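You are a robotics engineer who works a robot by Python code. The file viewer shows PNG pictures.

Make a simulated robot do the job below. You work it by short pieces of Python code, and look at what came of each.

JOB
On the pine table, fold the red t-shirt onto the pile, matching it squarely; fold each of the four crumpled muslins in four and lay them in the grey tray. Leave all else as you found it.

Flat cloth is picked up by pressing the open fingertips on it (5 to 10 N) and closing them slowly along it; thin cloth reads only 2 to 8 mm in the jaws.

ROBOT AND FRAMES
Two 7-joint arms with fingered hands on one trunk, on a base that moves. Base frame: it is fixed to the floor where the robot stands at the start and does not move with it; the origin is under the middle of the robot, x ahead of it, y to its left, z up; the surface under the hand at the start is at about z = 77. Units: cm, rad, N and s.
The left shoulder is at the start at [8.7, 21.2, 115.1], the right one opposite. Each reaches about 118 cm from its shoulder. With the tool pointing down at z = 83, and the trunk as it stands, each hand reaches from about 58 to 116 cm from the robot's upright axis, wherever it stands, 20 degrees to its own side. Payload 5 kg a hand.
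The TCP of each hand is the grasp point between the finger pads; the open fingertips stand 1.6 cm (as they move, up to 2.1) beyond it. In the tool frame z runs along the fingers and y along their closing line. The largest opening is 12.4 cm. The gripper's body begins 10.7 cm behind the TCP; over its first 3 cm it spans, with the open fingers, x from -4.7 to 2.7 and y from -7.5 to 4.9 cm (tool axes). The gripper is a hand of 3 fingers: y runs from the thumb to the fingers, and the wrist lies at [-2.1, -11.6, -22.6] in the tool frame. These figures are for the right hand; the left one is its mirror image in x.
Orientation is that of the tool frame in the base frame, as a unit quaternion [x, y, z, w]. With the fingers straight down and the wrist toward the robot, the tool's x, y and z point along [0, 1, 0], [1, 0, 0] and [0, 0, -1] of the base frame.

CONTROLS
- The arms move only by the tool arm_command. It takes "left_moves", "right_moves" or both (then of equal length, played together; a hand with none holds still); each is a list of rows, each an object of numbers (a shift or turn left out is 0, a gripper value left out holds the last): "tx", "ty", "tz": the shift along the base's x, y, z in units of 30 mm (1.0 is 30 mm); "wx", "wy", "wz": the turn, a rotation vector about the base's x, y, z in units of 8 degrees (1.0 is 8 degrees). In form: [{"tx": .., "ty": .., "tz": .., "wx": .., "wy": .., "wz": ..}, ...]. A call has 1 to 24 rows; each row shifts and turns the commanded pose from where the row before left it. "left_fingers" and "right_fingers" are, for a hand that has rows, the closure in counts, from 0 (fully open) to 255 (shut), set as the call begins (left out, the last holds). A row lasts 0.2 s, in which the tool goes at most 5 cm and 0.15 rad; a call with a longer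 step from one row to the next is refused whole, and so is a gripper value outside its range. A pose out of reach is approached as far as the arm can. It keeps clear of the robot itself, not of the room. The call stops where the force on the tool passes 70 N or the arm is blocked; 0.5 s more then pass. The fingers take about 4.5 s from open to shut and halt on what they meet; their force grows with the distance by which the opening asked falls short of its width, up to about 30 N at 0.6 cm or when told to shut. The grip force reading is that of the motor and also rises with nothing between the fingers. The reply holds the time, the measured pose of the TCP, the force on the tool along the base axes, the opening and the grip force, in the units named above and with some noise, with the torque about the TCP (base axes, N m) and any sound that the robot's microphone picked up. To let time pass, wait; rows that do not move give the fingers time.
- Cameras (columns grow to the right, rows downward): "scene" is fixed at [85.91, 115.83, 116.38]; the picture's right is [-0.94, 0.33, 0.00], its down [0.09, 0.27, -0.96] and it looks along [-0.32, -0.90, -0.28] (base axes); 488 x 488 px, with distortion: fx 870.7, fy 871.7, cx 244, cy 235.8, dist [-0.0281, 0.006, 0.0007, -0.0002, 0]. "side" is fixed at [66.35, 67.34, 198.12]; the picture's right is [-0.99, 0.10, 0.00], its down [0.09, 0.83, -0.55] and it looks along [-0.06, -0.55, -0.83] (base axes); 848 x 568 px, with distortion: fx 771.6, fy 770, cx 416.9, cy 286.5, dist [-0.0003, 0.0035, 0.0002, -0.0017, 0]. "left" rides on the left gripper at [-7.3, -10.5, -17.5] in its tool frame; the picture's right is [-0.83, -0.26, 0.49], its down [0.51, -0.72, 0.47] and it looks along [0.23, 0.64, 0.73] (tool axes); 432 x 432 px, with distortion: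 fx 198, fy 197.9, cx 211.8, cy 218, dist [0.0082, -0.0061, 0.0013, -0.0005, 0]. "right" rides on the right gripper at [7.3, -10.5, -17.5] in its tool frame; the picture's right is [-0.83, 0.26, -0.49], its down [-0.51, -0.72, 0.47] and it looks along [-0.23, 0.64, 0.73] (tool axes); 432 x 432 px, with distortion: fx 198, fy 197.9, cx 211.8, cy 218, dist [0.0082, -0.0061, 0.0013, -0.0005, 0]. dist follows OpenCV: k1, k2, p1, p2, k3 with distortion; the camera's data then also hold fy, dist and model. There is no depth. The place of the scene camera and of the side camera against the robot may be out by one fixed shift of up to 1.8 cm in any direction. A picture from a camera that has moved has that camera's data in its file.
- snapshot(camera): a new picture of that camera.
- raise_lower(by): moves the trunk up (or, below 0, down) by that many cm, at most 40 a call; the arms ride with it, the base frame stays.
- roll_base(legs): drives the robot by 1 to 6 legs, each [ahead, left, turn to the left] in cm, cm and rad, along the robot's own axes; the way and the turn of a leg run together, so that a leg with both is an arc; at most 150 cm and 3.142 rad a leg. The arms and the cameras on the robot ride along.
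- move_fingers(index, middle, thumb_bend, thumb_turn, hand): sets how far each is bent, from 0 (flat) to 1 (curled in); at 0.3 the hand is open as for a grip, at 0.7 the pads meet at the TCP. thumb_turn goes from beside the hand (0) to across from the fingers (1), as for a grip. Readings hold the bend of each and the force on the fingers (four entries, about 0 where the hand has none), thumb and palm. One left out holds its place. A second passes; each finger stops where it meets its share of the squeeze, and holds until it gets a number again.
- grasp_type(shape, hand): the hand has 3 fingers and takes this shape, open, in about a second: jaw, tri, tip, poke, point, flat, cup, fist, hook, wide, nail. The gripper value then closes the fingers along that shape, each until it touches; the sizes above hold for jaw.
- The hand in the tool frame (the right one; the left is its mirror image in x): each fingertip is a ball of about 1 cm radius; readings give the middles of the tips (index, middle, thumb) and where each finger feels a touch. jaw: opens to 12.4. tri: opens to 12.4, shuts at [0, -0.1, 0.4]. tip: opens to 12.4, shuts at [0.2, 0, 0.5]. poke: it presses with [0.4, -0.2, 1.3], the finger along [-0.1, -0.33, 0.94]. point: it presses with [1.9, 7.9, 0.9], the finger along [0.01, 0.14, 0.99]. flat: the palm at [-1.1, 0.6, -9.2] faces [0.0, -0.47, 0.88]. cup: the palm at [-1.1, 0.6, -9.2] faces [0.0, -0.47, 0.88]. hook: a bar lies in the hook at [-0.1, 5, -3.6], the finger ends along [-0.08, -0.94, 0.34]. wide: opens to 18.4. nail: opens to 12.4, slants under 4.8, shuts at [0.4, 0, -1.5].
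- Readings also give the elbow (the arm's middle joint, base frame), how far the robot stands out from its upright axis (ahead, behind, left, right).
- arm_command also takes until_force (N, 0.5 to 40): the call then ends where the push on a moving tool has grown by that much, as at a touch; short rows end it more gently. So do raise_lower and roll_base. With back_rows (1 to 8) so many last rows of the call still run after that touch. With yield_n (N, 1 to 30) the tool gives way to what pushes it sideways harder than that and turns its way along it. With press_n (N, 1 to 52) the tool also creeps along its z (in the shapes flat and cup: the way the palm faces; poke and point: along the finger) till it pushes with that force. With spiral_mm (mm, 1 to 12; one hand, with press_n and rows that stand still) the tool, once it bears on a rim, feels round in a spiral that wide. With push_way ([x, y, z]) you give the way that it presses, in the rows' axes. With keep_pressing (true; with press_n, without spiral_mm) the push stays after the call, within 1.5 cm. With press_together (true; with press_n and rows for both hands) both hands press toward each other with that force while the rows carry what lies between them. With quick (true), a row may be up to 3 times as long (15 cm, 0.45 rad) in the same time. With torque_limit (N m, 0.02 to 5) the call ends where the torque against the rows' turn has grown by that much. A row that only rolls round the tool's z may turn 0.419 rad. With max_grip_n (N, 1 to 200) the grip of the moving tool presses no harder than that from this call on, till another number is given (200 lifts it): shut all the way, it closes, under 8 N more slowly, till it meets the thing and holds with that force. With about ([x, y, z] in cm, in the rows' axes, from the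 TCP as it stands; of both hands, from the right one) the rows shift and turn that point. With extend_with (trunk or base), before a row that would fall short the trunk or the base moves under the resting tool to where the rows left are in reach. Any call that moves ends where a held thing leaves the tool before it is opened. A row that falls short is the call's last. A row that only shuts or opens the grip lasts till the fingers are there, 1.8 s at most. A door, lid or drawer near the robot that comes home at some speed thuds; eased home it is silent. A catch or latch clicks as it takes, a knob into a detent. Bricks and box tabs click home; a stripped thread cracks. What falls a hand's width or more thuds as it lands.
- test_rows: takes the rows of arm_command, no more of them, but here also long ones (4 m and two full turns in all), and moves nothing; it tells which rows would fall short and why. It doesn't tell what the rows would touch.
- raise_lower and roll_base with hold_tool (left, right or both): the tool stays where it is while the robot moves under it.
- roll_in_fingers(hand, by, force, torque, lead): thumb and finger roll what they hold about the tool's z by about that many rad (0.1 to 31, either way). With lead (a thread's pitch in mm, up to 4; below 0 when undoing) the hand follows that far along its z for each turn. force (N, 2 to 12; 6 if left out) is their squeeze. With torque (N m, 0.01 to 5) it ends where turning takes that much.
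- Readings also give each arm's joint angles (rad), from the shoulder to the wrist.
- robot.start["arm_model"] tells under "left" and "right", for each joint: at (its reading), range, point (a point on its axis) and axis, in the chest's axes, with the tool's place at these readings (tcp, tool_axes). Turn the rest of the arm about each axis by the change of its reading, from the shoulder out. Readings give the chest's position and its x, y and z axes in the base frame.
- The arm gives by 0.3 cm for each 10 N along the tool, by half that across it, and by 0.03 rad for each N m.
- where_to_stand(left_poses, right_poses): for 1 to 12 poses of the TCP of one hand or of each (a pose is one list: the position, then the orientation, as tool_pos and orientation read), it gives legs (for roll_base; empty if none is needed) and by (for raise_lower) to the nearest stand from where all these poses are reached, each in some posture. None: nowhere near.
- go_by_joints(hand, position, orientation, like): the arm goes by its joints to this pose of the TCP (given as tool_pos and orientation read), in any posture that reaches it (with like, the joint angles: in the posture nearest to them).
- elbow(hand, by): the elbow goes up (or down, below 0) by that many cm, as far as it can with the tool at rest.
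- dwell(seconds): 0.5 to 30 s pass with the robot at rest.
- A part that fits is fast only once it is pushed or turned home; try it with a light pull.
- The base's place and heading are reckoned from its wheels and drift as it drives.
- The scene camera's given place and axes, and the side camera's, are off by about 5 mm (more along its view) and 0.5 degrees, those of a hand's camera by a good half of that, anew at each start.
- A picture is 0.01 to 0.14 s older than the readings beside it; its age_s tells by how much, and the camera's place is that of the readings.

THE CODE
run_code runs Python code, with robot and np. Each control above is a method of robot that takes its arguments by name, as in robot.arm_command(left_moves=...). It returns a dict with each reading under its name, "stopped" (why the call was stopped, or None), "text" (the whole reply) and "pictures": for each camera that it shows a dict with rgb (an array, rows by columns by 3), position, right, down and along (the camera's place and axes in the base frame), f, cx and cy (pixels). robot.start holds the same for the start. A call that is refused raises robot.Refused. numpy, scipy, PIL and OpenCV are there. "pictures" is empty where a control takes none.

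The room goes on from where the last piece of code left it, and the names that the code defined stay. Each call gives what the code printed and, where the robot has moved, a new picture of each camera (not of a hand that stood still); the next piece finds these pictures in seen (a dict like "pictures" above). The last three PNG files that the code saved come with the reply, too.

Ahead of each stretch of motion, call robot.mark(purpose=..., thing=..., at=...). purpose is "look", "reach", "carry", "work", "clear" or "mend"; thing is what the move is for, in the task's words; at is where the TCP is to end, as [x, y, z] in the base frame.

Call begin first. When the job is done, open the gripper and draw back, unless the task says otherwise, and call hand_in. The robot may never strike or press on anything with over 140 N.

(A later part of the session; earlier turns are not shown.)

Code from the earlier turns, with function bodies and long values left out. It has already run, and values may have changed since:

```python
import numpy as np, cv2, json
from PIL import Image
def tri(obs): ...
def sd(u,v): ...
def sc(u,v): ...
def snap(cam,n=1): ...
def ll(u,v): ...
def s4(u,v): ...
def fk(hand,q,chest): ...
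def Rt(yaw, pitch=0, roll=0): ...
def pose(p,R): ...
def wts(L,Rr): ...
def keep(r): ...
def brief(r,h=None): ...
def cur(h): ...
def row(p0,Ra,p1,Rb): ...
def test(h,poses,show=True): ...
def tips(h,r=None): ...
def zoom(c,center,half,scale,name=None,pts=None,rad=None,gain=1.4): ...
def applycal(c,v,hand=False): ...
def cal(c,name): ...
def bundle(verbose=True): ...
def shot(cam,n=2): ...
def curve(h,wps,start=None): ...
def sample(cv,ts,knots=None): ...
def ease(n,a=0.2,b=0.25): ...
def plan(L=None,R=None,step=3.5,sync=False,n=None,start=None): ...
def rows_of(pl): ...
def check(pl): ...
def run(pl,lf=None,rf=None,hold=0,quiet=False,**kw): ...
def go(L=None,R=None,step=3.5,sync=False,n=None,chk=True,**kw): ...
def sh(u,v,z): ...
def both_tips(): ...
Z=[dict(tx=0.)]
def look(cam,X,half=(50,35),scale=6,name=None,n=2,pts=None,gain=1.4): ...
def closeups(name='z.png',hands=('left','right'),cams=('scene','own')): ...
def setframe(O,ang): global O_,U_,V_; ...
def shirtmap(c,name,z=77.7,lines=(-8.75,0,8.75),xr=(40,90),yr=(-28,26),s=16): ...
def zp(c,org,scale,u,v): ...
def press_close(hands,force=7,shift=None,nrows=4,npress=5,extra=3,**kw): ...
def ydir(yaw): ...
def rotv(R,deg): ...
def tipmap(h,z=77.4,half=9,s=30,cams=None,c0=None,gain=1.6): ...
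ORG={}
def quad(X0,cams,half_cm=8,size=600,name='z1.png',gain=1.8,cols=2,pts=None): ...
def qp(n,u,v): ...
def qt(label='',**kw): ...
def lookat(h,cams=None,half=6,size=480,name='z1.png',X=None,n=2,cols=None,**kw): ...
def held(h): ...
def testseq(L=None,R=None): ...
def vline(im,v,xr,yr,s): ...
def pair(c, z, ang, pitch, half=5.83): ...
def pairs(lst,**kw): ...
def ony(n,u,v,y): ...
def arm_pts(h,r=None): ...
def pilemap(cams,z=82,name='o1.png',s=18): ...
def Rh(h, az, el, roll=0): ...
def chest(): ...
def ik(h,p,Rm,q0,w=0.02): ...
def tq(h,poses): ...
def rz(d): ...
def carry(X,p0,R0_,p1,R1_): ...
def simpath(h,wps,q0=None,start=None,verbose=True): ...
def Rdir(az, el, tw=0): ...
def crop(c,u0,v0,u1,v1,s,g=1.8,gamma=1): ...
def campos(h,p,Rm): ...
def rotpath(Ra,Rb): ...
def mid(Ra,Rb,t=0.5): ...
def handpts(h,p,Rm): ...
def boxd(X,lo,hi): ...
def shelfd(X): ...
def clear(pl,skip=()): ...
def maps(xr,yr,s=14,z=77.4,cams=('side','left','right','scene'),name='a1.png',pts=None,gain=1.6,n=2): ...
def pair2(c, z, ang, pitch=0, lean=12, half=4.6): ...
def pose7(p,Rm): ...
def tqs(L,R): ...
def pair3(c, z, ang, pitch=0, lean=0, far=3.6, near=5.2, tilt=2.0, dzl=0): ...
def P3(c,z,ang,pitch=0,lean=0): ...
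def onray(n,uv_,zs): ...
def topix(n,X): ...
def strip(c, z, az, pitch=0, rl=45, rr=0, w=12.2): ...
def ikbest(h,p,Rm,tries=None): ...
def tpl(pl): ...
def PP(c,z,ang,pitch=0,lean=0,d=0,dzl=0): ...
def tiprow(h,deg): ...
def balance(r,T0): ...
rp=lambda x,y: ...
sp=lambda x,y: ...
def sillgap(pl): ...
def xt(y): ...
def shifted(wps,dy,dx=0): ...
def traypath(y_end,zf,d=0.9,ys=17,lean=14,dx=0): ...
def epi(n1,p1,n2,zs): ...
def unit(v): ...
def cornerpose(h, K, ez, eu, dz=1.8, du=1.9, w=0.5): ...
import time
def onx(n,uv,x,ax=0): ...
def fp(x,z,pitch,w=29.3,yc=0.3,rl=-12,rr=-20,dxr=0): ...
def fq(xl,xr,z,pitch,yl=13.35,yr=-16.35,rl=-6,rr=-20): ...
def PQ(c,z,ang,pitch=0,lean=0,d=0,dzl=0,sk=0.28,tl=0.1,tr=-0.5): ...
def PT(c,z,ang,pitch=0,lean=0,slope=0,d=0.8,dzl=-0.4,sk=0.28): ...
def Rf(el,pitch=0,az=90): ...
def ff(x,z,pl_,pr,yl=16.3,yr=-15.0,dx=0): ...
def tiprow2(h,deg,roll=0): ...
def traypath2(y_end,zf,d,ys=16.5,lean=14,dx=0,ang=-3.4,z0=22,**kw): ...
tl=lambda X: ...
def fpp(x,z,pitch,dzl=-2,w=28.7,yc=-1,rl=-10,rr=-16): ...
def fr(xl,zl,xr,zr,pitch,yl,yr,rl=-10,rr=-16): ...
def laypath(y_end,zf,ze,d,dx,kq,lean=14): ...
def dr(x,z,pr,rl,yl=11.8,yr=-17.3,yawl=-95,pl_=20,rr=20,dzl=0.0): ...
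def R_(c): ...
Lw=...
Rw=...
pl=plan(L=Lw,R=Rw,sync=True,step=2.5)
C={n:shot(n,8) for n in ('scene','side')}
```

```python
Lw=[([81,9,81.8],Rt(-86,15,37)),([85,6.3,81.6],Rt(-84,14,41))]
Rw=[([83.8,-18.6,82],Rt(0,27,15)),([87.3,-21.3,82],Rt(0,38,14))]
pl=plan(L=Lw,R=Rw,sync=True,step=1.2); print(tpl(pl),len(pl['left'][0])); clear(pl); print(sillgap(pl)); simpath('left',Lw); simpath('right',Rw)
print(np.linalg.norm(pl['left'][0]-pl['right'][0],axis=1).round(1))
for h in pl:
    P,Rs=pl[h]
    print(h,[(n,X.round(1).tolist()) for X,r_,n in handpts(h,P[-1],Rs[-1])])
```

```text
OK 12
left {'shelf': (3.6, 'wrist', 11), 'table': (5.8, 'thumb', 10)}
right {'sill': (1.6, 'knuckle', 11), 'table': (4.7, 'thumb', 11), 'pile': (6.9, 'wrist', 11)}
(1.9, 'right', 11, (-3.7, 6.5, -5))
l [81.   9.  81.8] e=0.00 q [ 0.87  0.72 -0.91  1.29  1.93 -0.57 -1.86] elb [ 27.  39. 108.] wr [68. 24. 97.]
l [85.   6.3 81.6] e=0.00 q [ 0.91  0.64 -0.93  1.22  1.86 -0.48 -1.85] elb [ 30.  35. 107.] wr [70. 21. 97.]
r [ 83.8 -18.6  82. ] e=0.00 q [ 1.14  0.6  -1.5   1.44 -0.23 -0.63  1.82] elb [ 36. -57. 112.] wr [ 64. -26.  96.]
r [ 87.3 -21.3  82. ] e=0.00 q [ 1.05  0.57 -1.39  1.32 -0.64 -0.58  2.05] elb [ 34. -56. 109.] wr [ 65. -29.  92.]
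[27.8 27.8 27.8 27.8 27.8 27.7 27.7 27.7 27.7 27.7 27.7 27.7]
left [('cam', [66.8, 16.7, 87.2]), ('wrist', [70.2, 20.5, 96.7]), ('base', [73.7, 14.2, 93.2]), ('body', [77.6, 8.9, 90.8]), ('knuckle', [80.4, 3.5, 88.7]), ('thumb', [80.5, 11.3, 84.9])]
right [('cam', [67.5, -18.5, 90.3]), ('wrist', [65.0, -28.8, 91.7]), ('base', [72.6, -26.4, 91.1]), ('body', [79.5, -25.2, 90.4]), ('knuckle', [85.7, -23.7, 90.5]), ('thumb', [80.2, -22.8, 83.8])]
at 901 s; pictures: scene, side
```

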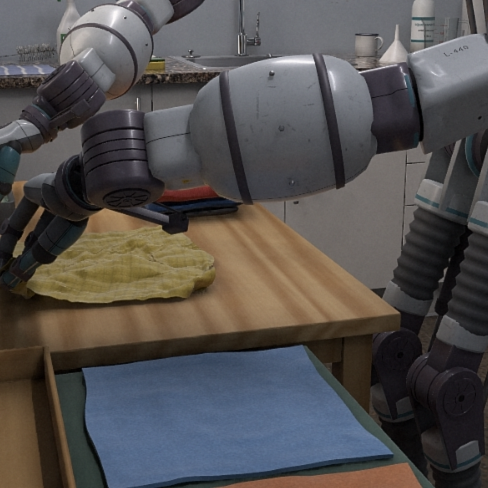

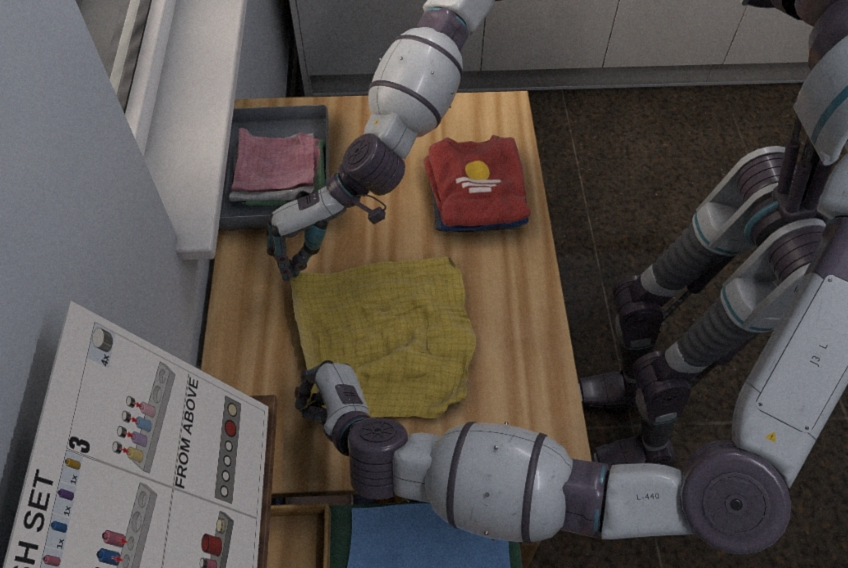

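```python
Lw=[([81,9,81.8],Rt(-86,15,37)),([85,6.3,81.6],Rt(-84,14,41))]
Rw=[([83,-18.7,82],Rt(0,25,15)),([85.5,-21.4,82],Rt(0,33,14))]
pl=plan(L=Lw,R=Rw,sync=True,step=1.2); print(tpl(pl)); clear(pl); print(sillgap(pl))
robot.mark(purpose='mend',thing='yellow muslin (draw its rolled corner out)',at=[85,6.3,81.6])
r=run(pl); time.sleep(1)
C={n:shot(n,6) for n in ('scene','side')}
quad([60,5,78],C,9,800,'q.png',gain=2.4)
maps((42,94),(-30,20),s=15,z=77.6,cams=('side','scene'),name='a1.png')
```

```text
OK
left {'shelf': (3.6, 'wrist', 11), 'table': (5.8, 'thumb', 10)}
right {'sill': (2.6, 'knuckle', 11), 'table': (5.3, 'thumb', 11), 'pile': (7.1, 'wrist', 11)}
(3.1, 'right', 11, (-3.7, 6.5, -5))
t=903.7 stop=None 
 l p=[84.98, 6.3, 81.58] F=[-1.7, 0.1, 0.7] open=0.00 gf=30.0 ff=[0.0, 0.1, 0.0, 0.1, 0.1, 0.0] elb=[30.0, 36.0, 107.0] 
 r p=[85.44, -21.33, 81.84] F=[-0.6, 0.4, 0.7] open=0.00 gf=29.8 ff=[0.0, 0.0, 0.0, 0.0, 0.0, 0.0] elb=[34.0, -57.0, 110.0]
at 904 s; pictures: scene, right, left, side, q.png, a1.png
```

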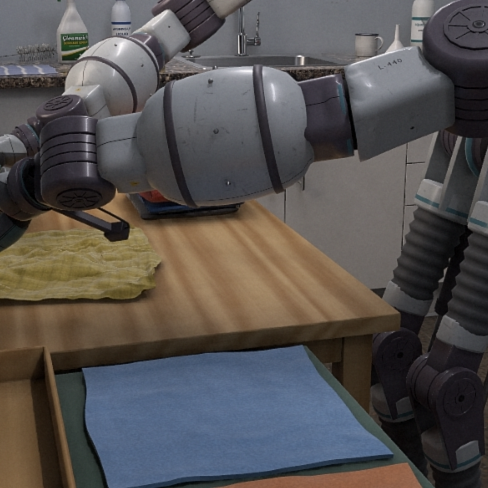

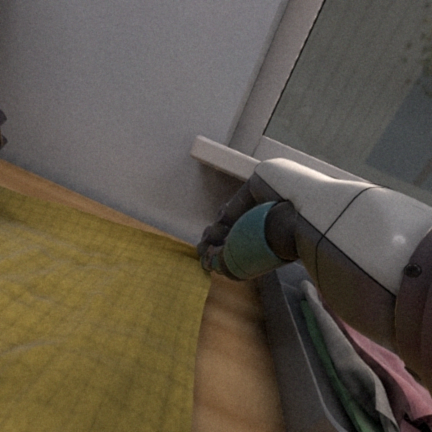

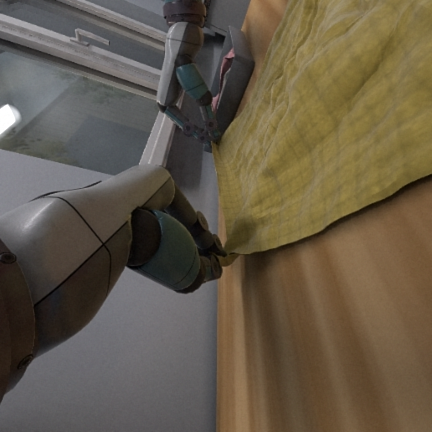

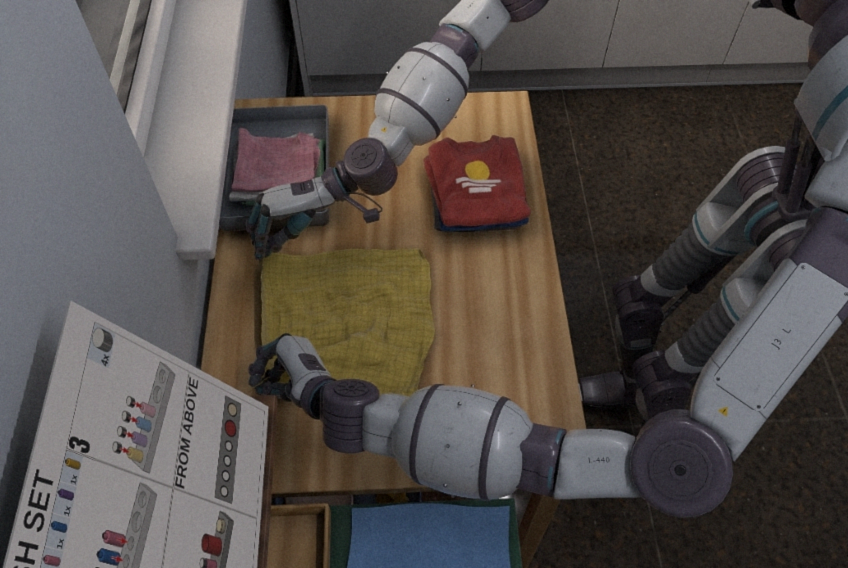

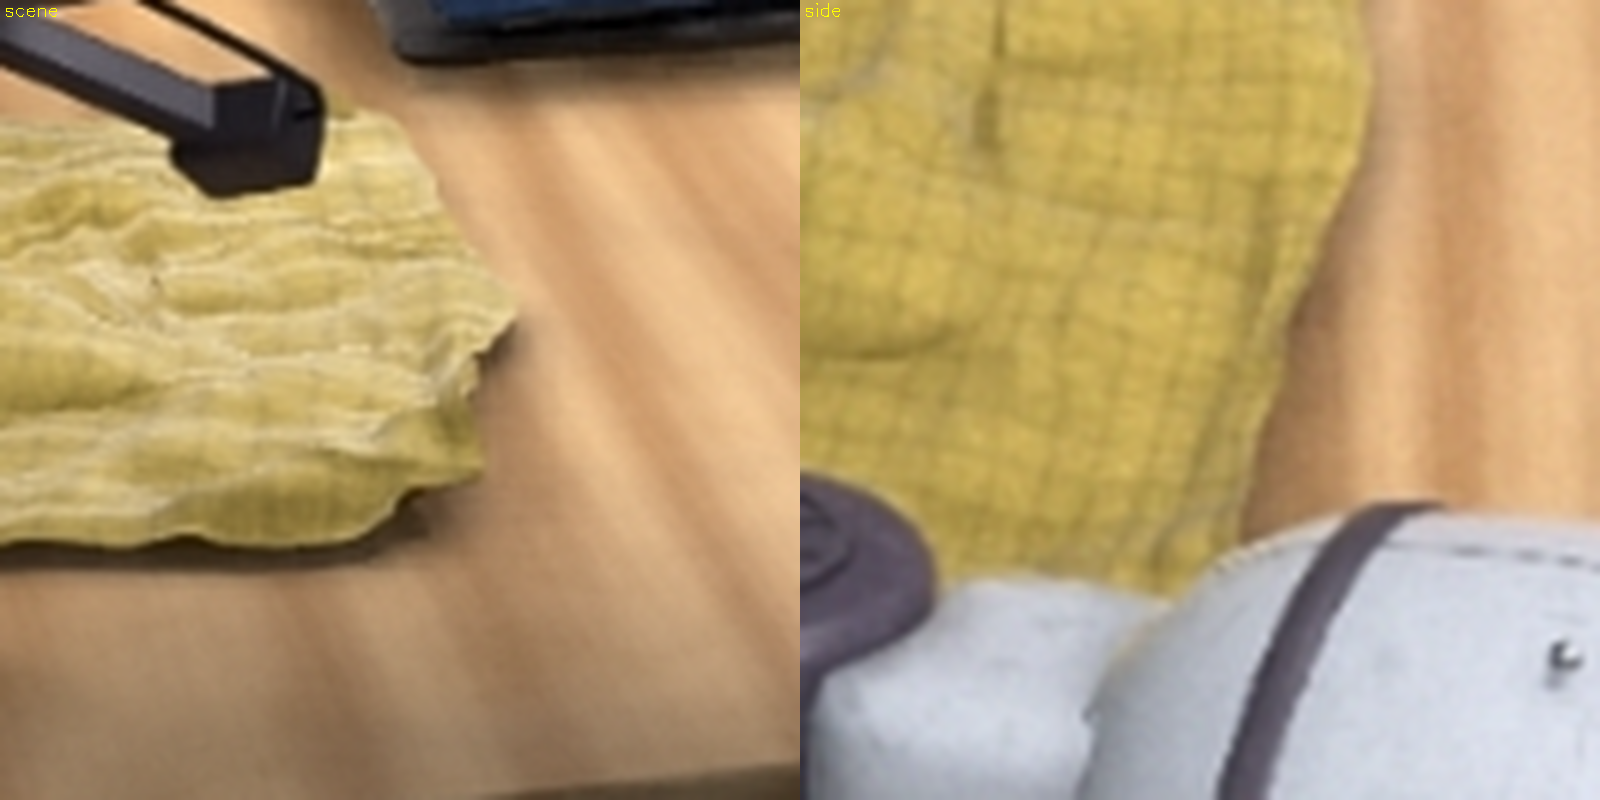

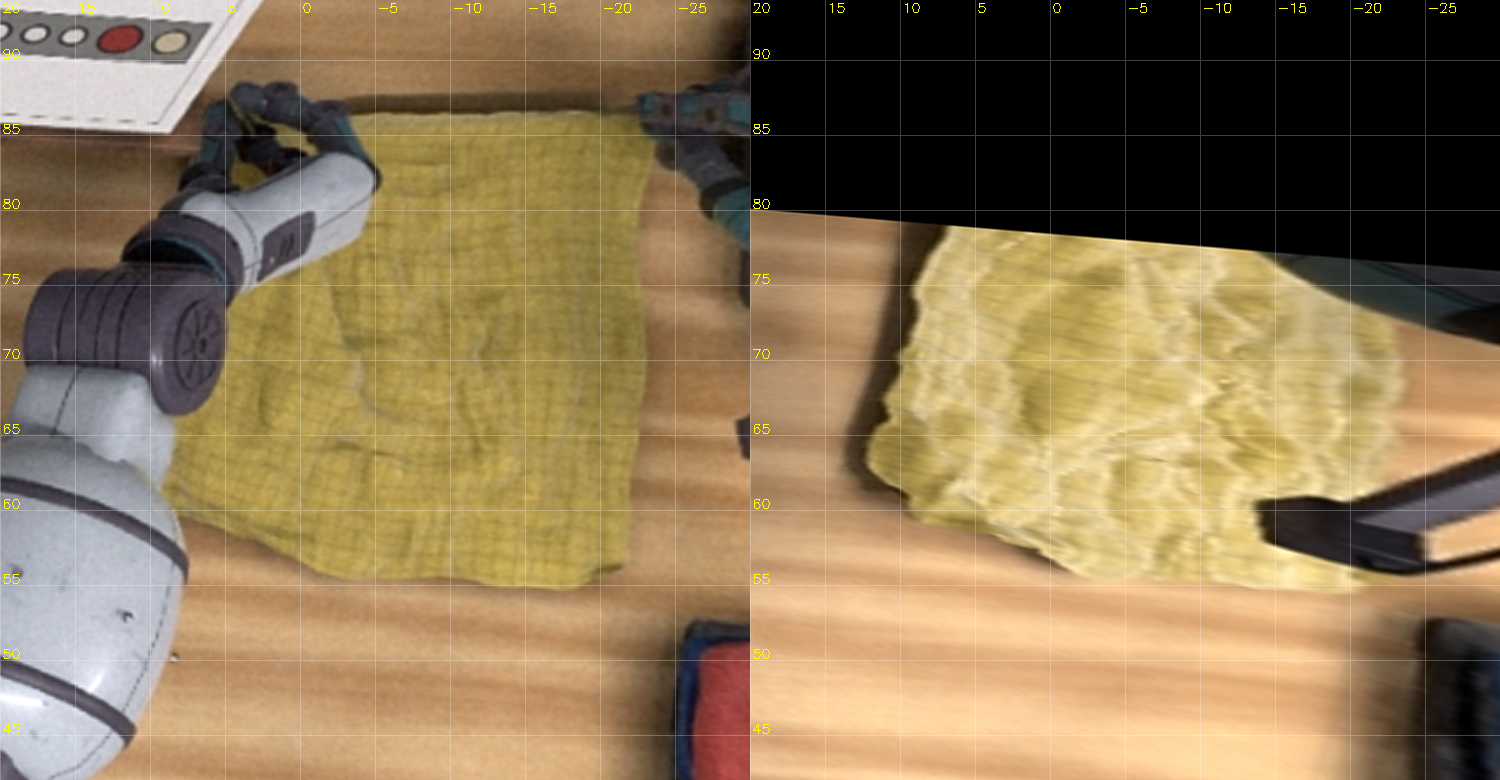

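```python
robot.mark(purpose='clear',thing='yellow muslin',at=[85,8.5,84])
pL,RL=cur('left'); pR,RR=cur('right')
r=go(L=[(pL+[0.4,0.8,-0.6],RL)],R=[(pR+[-0.2,-0.3,-0.8],RR)],n=3,hold=1,lf=190,rf=190)
Lw=[(pL+[0.6,3,1.0],RL),([80,9,87],Rt(-65,10,30)),([69,8,89],Rt(-25,2,8)),([62.5,7,87],Rt(-8,0,0))]
Rw=[(pR+[-0.3,-0.6,2.5],RR),([79,-21.5,88],Rt(0,25,10)),([66,-20,89],Rt(0,8,3)),([58,-19.3,87],Rt(-2,0,0))]
pl=plan(L=Lw,R=Rw,sync=True,step=3.5); print(tpl(pl)); clear(pl); print(sillgap(pl))
robot.mark(purpose='reach',thing='near corners of the yellow muslin',at=[62.5,7,79.1])
if tpl(pl)=='OK' and sillgap(pl)[0]>0.5:
    r=run(pl)
    maps((46,94),(-28,18),s=16,z=77.7,name='a1.png',n=4)
```

```text
t=905.1 stop=None 
 l p=[85.36, 7.12, 80.96] F=[-1.4, 0.5, 0.9] open=3.37 gf=0.1 ff=[0.0, 0.1, 0.0, 0.1, 0.0, 0.0] elb=[30.0, 35.0, 107.0] 
 r p=[85.28, -21.65, 81.1] F=[-0.3, -0.5, 0.7] open=3.40 gf=0.1 ff=[0.0, 0.1, 0.1, 0.0, 0.0, 0.0] elb=[34.0, -57.0, 110.0]
OK
left {'shelf': (2.2, 'wrist', 2), 'table': (5.2, 'thumb', 0)}
right {'sill': (2.8, 'knuckle', 1), 'table': (4.5, 'thumb', 0), 'pile': (6.6, 'wrist', 0)}
(2.4, 'right', 2, (-3.7, 6.5, -3))
t=908.6 stop=None 
 l p=[62.59, 7.04, 87.03] F=[-1.1, 0.6, 0.3] open=3.37 gf=0.1 ff=[0.0, 0.0, 0.1, 0.1, 0.0, 0.0] elb=[20.0, 42.0, 106.0] 
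 r p=[58.06, -19.26, 87.09] F=[-1.0, 0.0, 0.7] open=3.37 gf=0.1 ff=[0.0, 0.0, 0.0, 0.0, 0.1, 0.0] elb=[35.0, -63.0, 118.0]
at 909 s; pictures: scene, right, left, side, a1.png
```

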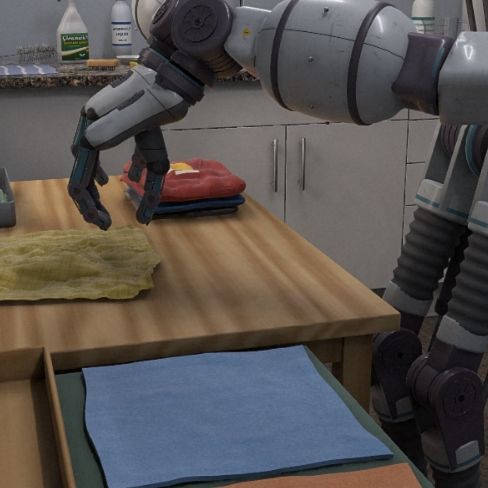

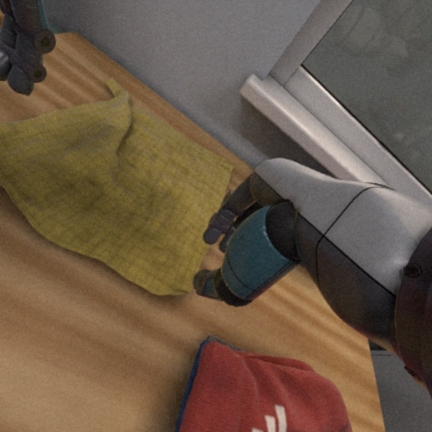

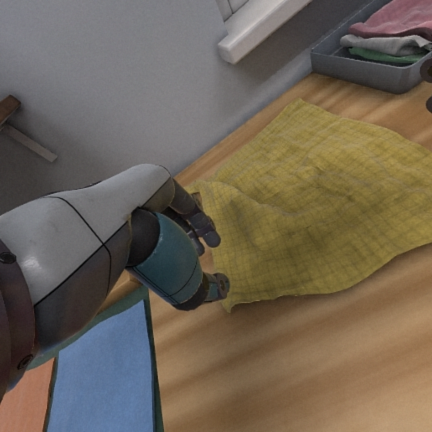

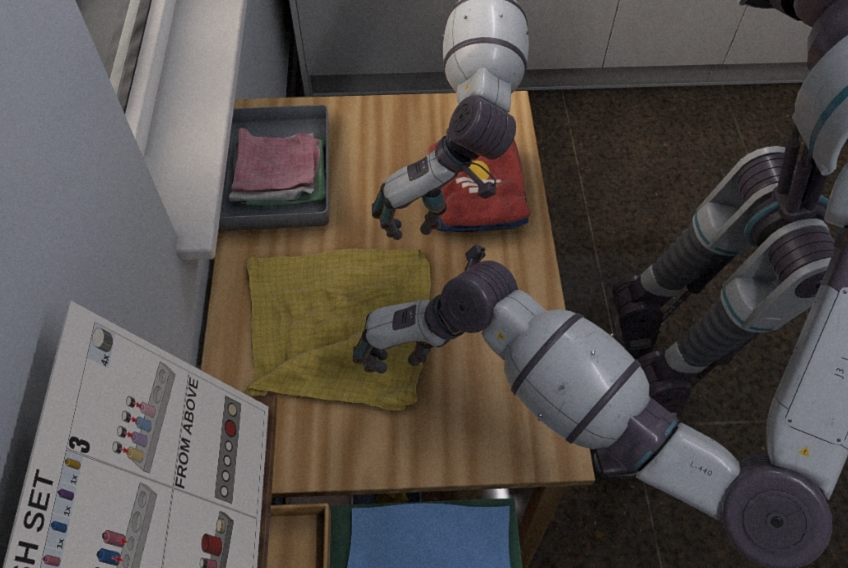

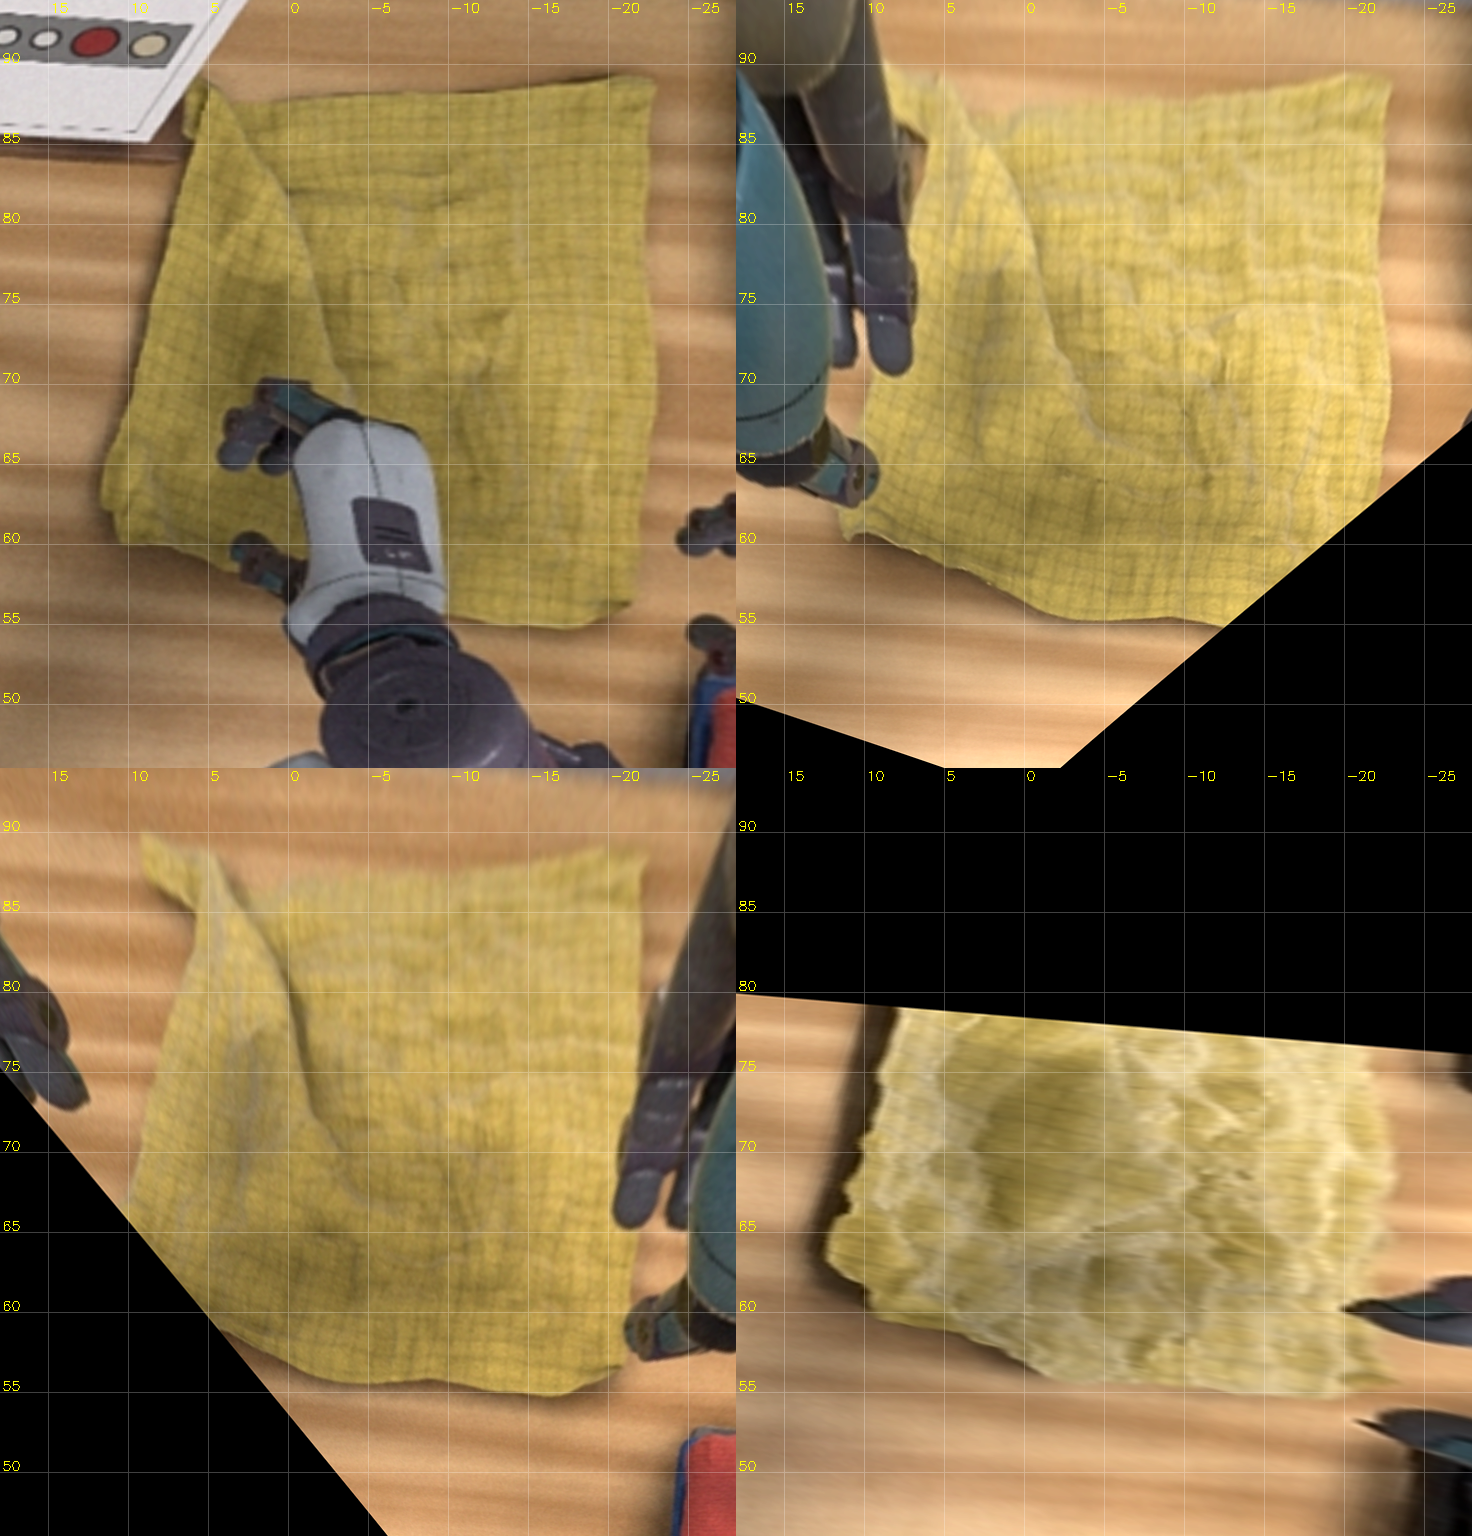

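```python
C={n:shot(n,6) for n in ('scene','side','left','right')}
quad([61.5,10,78],{k:C[k] for k in ('scene','side','left')},5,600,'q.png',gain=2.4,cols=3)
OD=dict(ORG)
quad([56,-20,78],{k:C[k] for k in ('scene','side','right')},5,600,'q2.png',gain=2.4,cols=3)
OC=dict(ORG)
```

```text
at 909 s; pictures: q.png, q2.png
```

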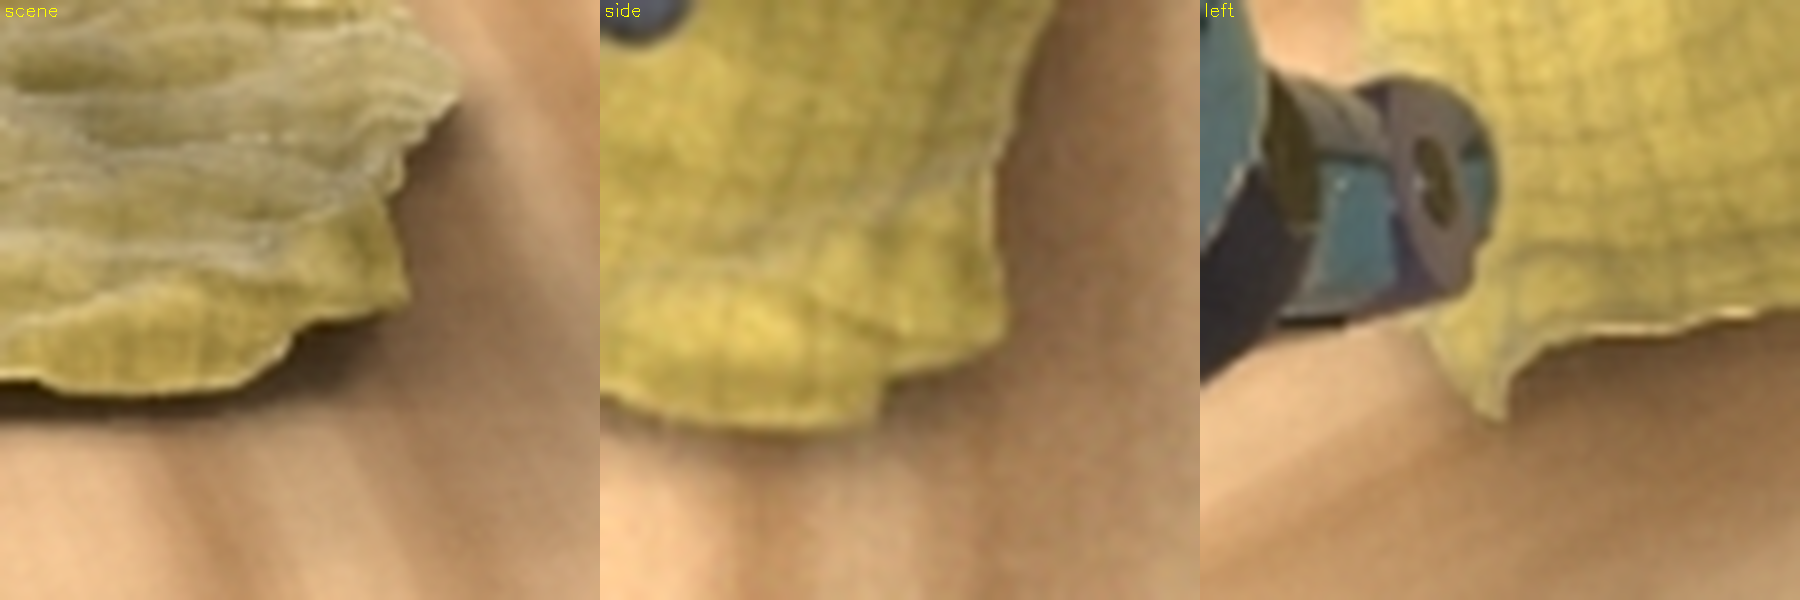

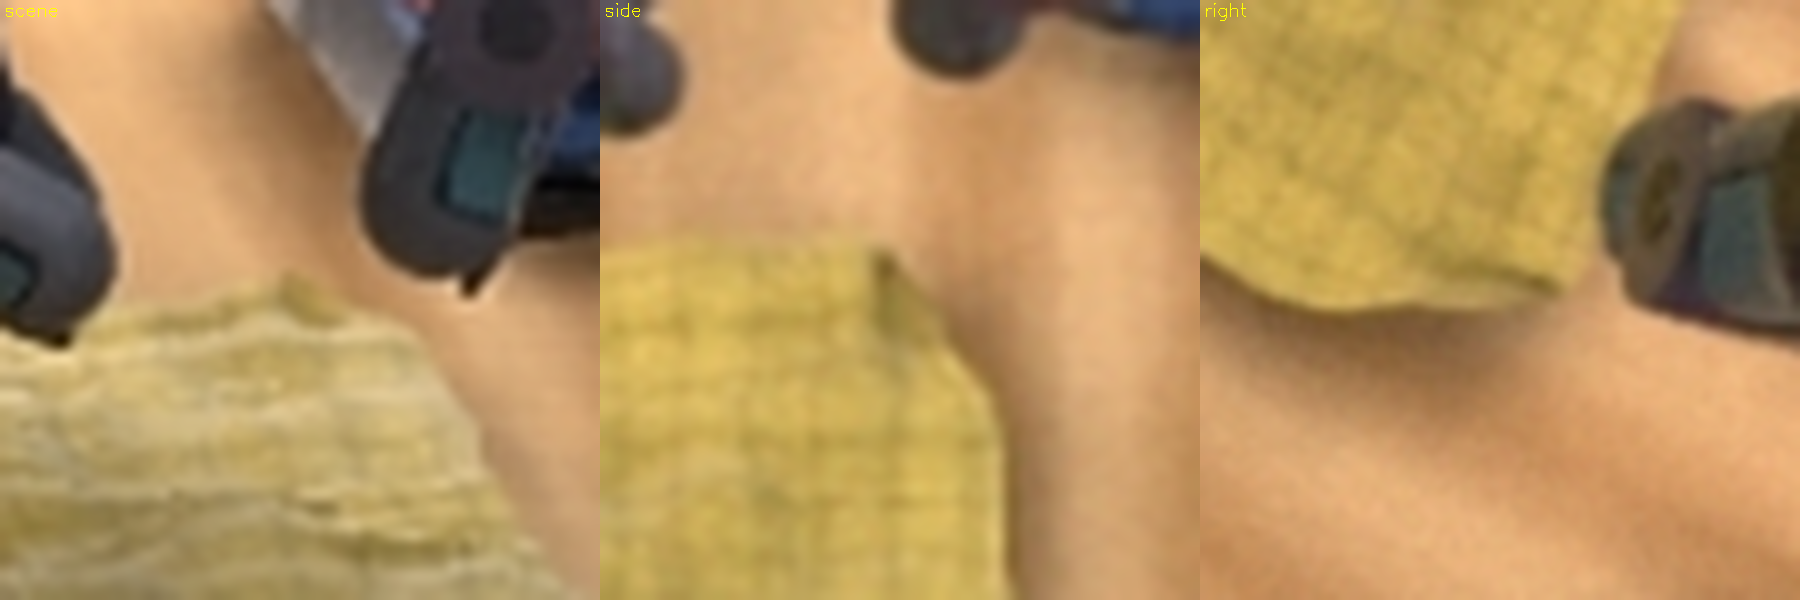

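```python
ORG.update(OD)
qt('D',scene=(408,300),side=(1003,340),left=(1500,420))
qt('D near',scene=(382,200),side=(990,175),left=(1560,340))
qt('D near2',scene=(402,150),side=(1015,100),left=(1740,312))
qt('D side',scene=(245,385),side=(872,420))
qt('D side2',scene=(295,332),side=(885,378))
qt('D side3',scene=(40,385),side=(640,408))
ORG.update(OC)
qt('C',scene=(288,272),side=(880,248),right=(1560,290))
qt('C near',scene=(412,328),side=(998,420),right=(1340,310))
for n,p in [('side',(700,240)),('side',(1005,550)),('right',(1670,30)),('right',(1590,200))]: print(n,onx(n,p,77.8,2))
```

```text
D [60.03 10.81 78.28] [0.02 0.06 0.04]
D near [60.01  8.75 79.57] [0.23 0.31 0.2 ]
D near2 [59.2   6.62 79.23] [0.27 0.4  0.25]
D side [62.6  11.44 77.31] [0.29 0.29]
D side2 [62.03 11.16 78.07] [0.04 0.04]
D side3 [66.12 11.04 77.6 ] [0.04 0.04]
C [ 56.33 -20.67  78.49] [0.11 0.16 0.1 ]
C near [ 54.85 -17.38  78.2 ] [0.11 0.07 0.05]
side [ 59.3 -21.9  77.8]
side [ 54.9 -15.1  77.8]
right [ 61.9 -21.4  77.8]
right [ 58.2 -20.8  77.8]
at 909 s; pictures: none, as the robot has not moved
```

```python
robot.mark(purpose='reach',thing='near corners of the yellow muslin',at=[62.1,8.7,79.1])
r=go(L=[([62.1,8.7,82],Rt(-10,0,0)),([62.1,8.7,79.1],Rt(-10,0,0))],R=[([57.4,-18.9,82],Rt(-3,0,0)),([57.4,-18.9,79.1],Rt(-3,0,0))],step=2.2,sync=True)
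r=keep(robot.arm_command(left_moves=Z*4,right_moves=Z*4,press_n=7)); brief(r)
C={n:shot(n,3) for n in ('side','left','right')}
quad([61.5,9,78],{k:C[k] for k in ('left',)},6,500,'q.png',gain=2.4,cols=1); a=np.array(Image.open('q.png'))
quad([57,-19,78],{k:C[k] for k in ('right',)},6,500,'q.png',gain=2.4,cols=1); b=np.array(Image.open('q.png'))
r=keep(robot.arm_command(left_moves=Z*6,right_moves=Z*6,press_n=7,left_fingers=255,right_fingers=255)); brief(r)
C={n:shot(n,3) for n in ('side','left','right')}
quad([61.5,9,78],{k:C[k] for k in ('left',)},6,500,'q.png',gain=2.4,cols=1); a2=np.array(Image.open('q.png'))
quad([57,-19,78],{k:C[k] for k in ('right',)},6,500,'q.png',gain=2.4,cols=1); b2=np.array(Image.open('q.png'))
Image.fromarray(np.vstack([np.hstack([a,b]),np.hstack([a2,b2])])).save('q.png')
```

```text
t=910.1 stop=None 
 l p=[62.07, 8.74, 79.04] F=[-1.5, 0.4, 0.8] open=3.37 gf=0.0 ff=[0.0, 0.0, 0.0, 0.0, 0.0, 0.0] elb=[18.0, 42.0, 105.0] 
 r p=[57.35, -18.91, 79.07] F=[-0.6, 0.1, 0.5] open=3.37 gf=2.9 ff=[0.0, 0.1, 0.1, 0.0, 0.0, 0.0] elb=[34.0, -61.0, 115.0]
t=911.4 stop=None 
 l p=[61.95, 8.66, 78.3] F=[-1.0, 0.3, 3.2] open=2.54 gf=2.4 ff=[0.0, 0.0, 0.1, 0.1, 1.2, 0.1] elb=[18.0, 42.0, 105.0] 
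 r p=[57.47, -18.86, 78.65] F=[-0.3, -0.8, 10.4] open=2.57 gf=0.8 ff=[1.5, 0.1, 0.0, 0.0, 5.6, 0.0] elb=[34.0, -61.0, 114.0]
t=914.0 stop=None 
 l p=[62.05, 8.66, 78.23] F=[-1.2, 0.2, 5.2] open=0.17 gf=30.2 ff=[0.0, 0.1, 0.0, 0.1, 0.0, 0.1] elb=[18.0, 42.0, 105.0] 
 r p=[57.46, -18.89, 78.62] F=[0.3, 1.1, 7.0] open=0.33 gf=29.7 ff=[0.1, 0.0, 0.0, 0.1, 0.1, 0.0] elb=[34.0, -61.0, 114.0]
at 915 s; pictures: scene, right, left, side, q.png
```

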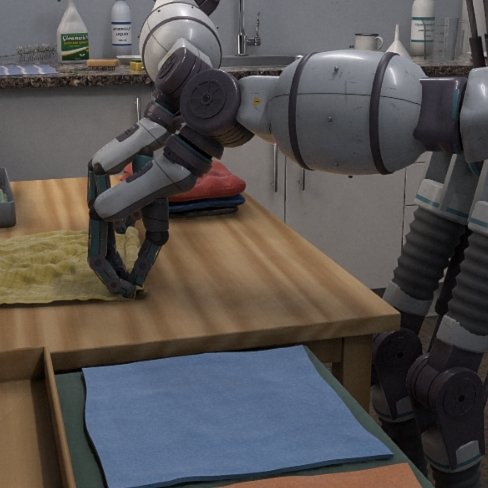

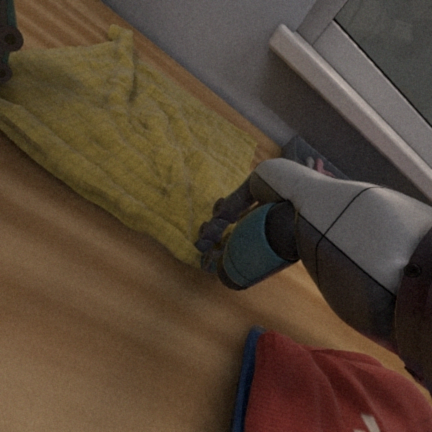

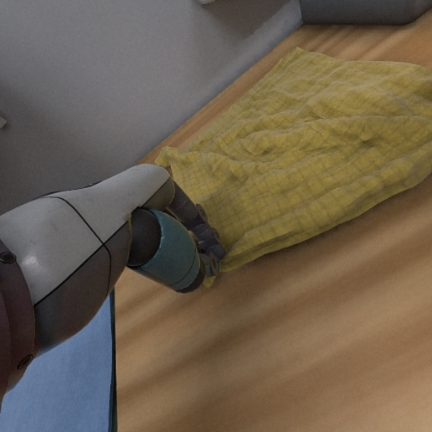

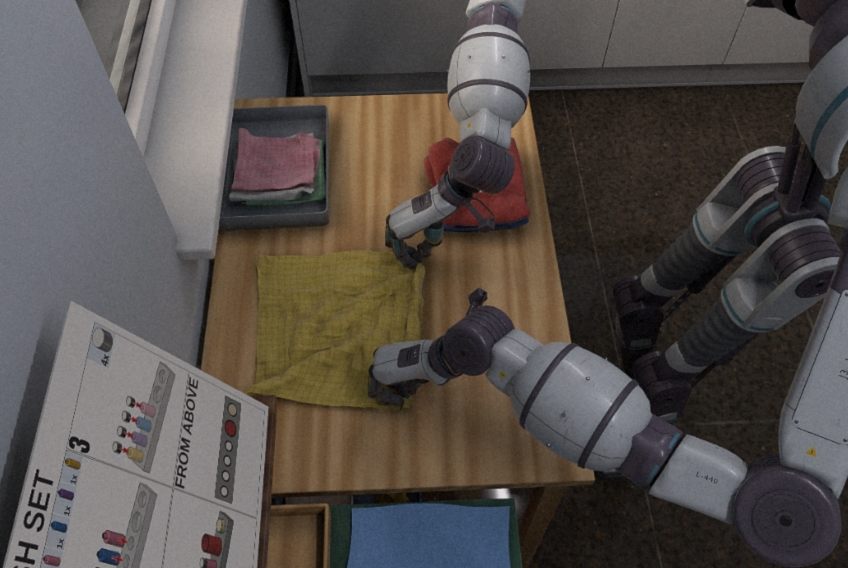

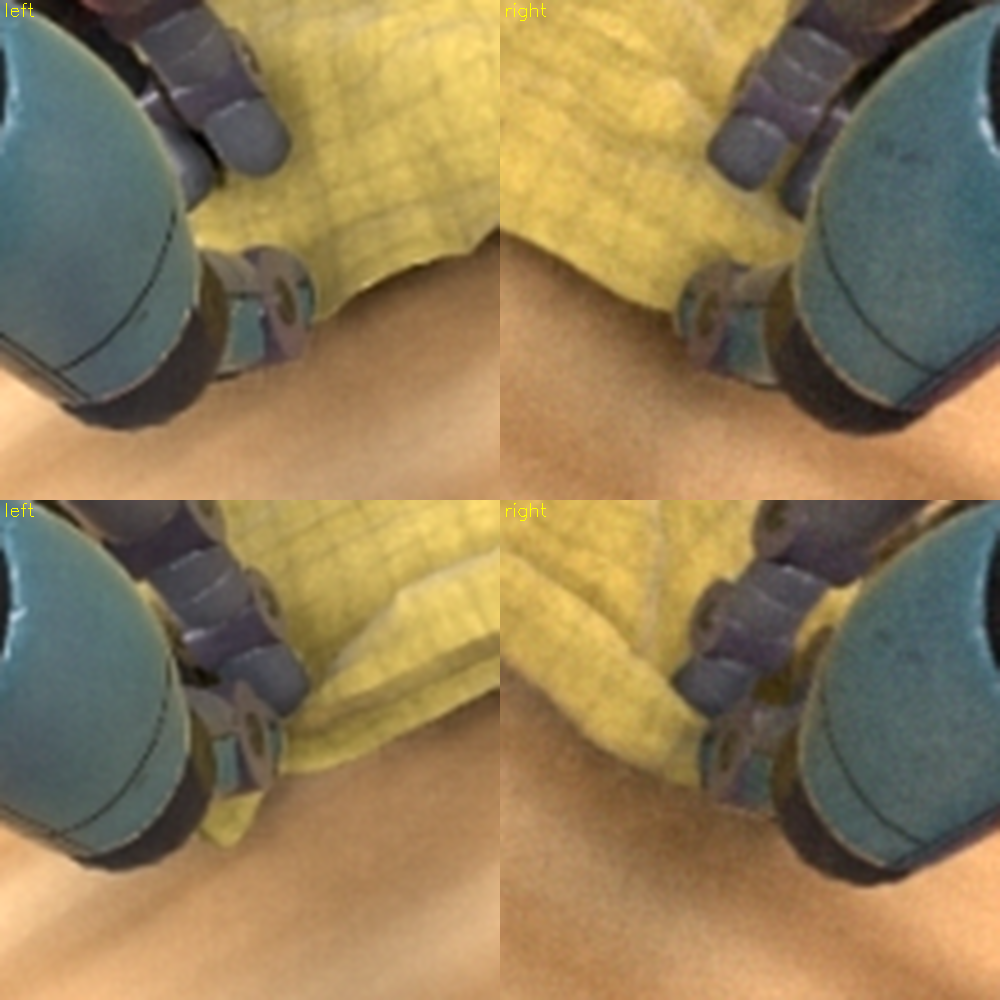

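```python
W=[(([62.5,9.3,86],Rt(-7,0,0)),([59.5,-18.5,86.3],Rt(-2,0,-2))),fp(61,101,3,w=28.2,yc=-3,rl=-4,rr=-5),fp(55.5,112.5,5,w=28.4,yc=-1,rl=-6,rr=-8)]
pl=plan(L=[w[0] for w in W],R=[w[1] for w in W],sync=True,step=2.8); print(tpl(pl)); clear(pl)
robot.mark(purpose='work',thing='yellow muslin (first fold)',at=[55.5,13.2,112.5])
r=run(pl); time.sleep(3)
C={n:shot(n,4) for n in ('scene','side','left','right')}
quad([55.5,-1,95],C,23,800,'q.png',gain=2.2)
```

```text
OK
left {'table': (5.1, 'thumb', 0)}
right {'table': (5.5, 'thumb', 0), 'pile': (2.9, 'body', 0)}
t=916.2 stop=stopped in row 4 (left hand): the held thing left the tool; the commanded pose is now the measured one 
 l p=[62.49, 9.28, 85.32] F=[-1.8, 0.4, 0.6] open=0.00 gf=27.9 ff=[0.0, 0.1, 0.0, 0.0, 0.0, 0.1] elb=[19.0, 43.0, 107.0] 
 r p=[59.35, -18.53, 85.68] F=[-0.2, 0.3, 0.7] open=0.07 gf=29.9 ff=[0.0, 0.0, 0.1, 0.1, 0.0, 0.1] elb=[36.0, -61.0, 118.0]
at 916 s; pictures: scene, right, left, side, q.png
```

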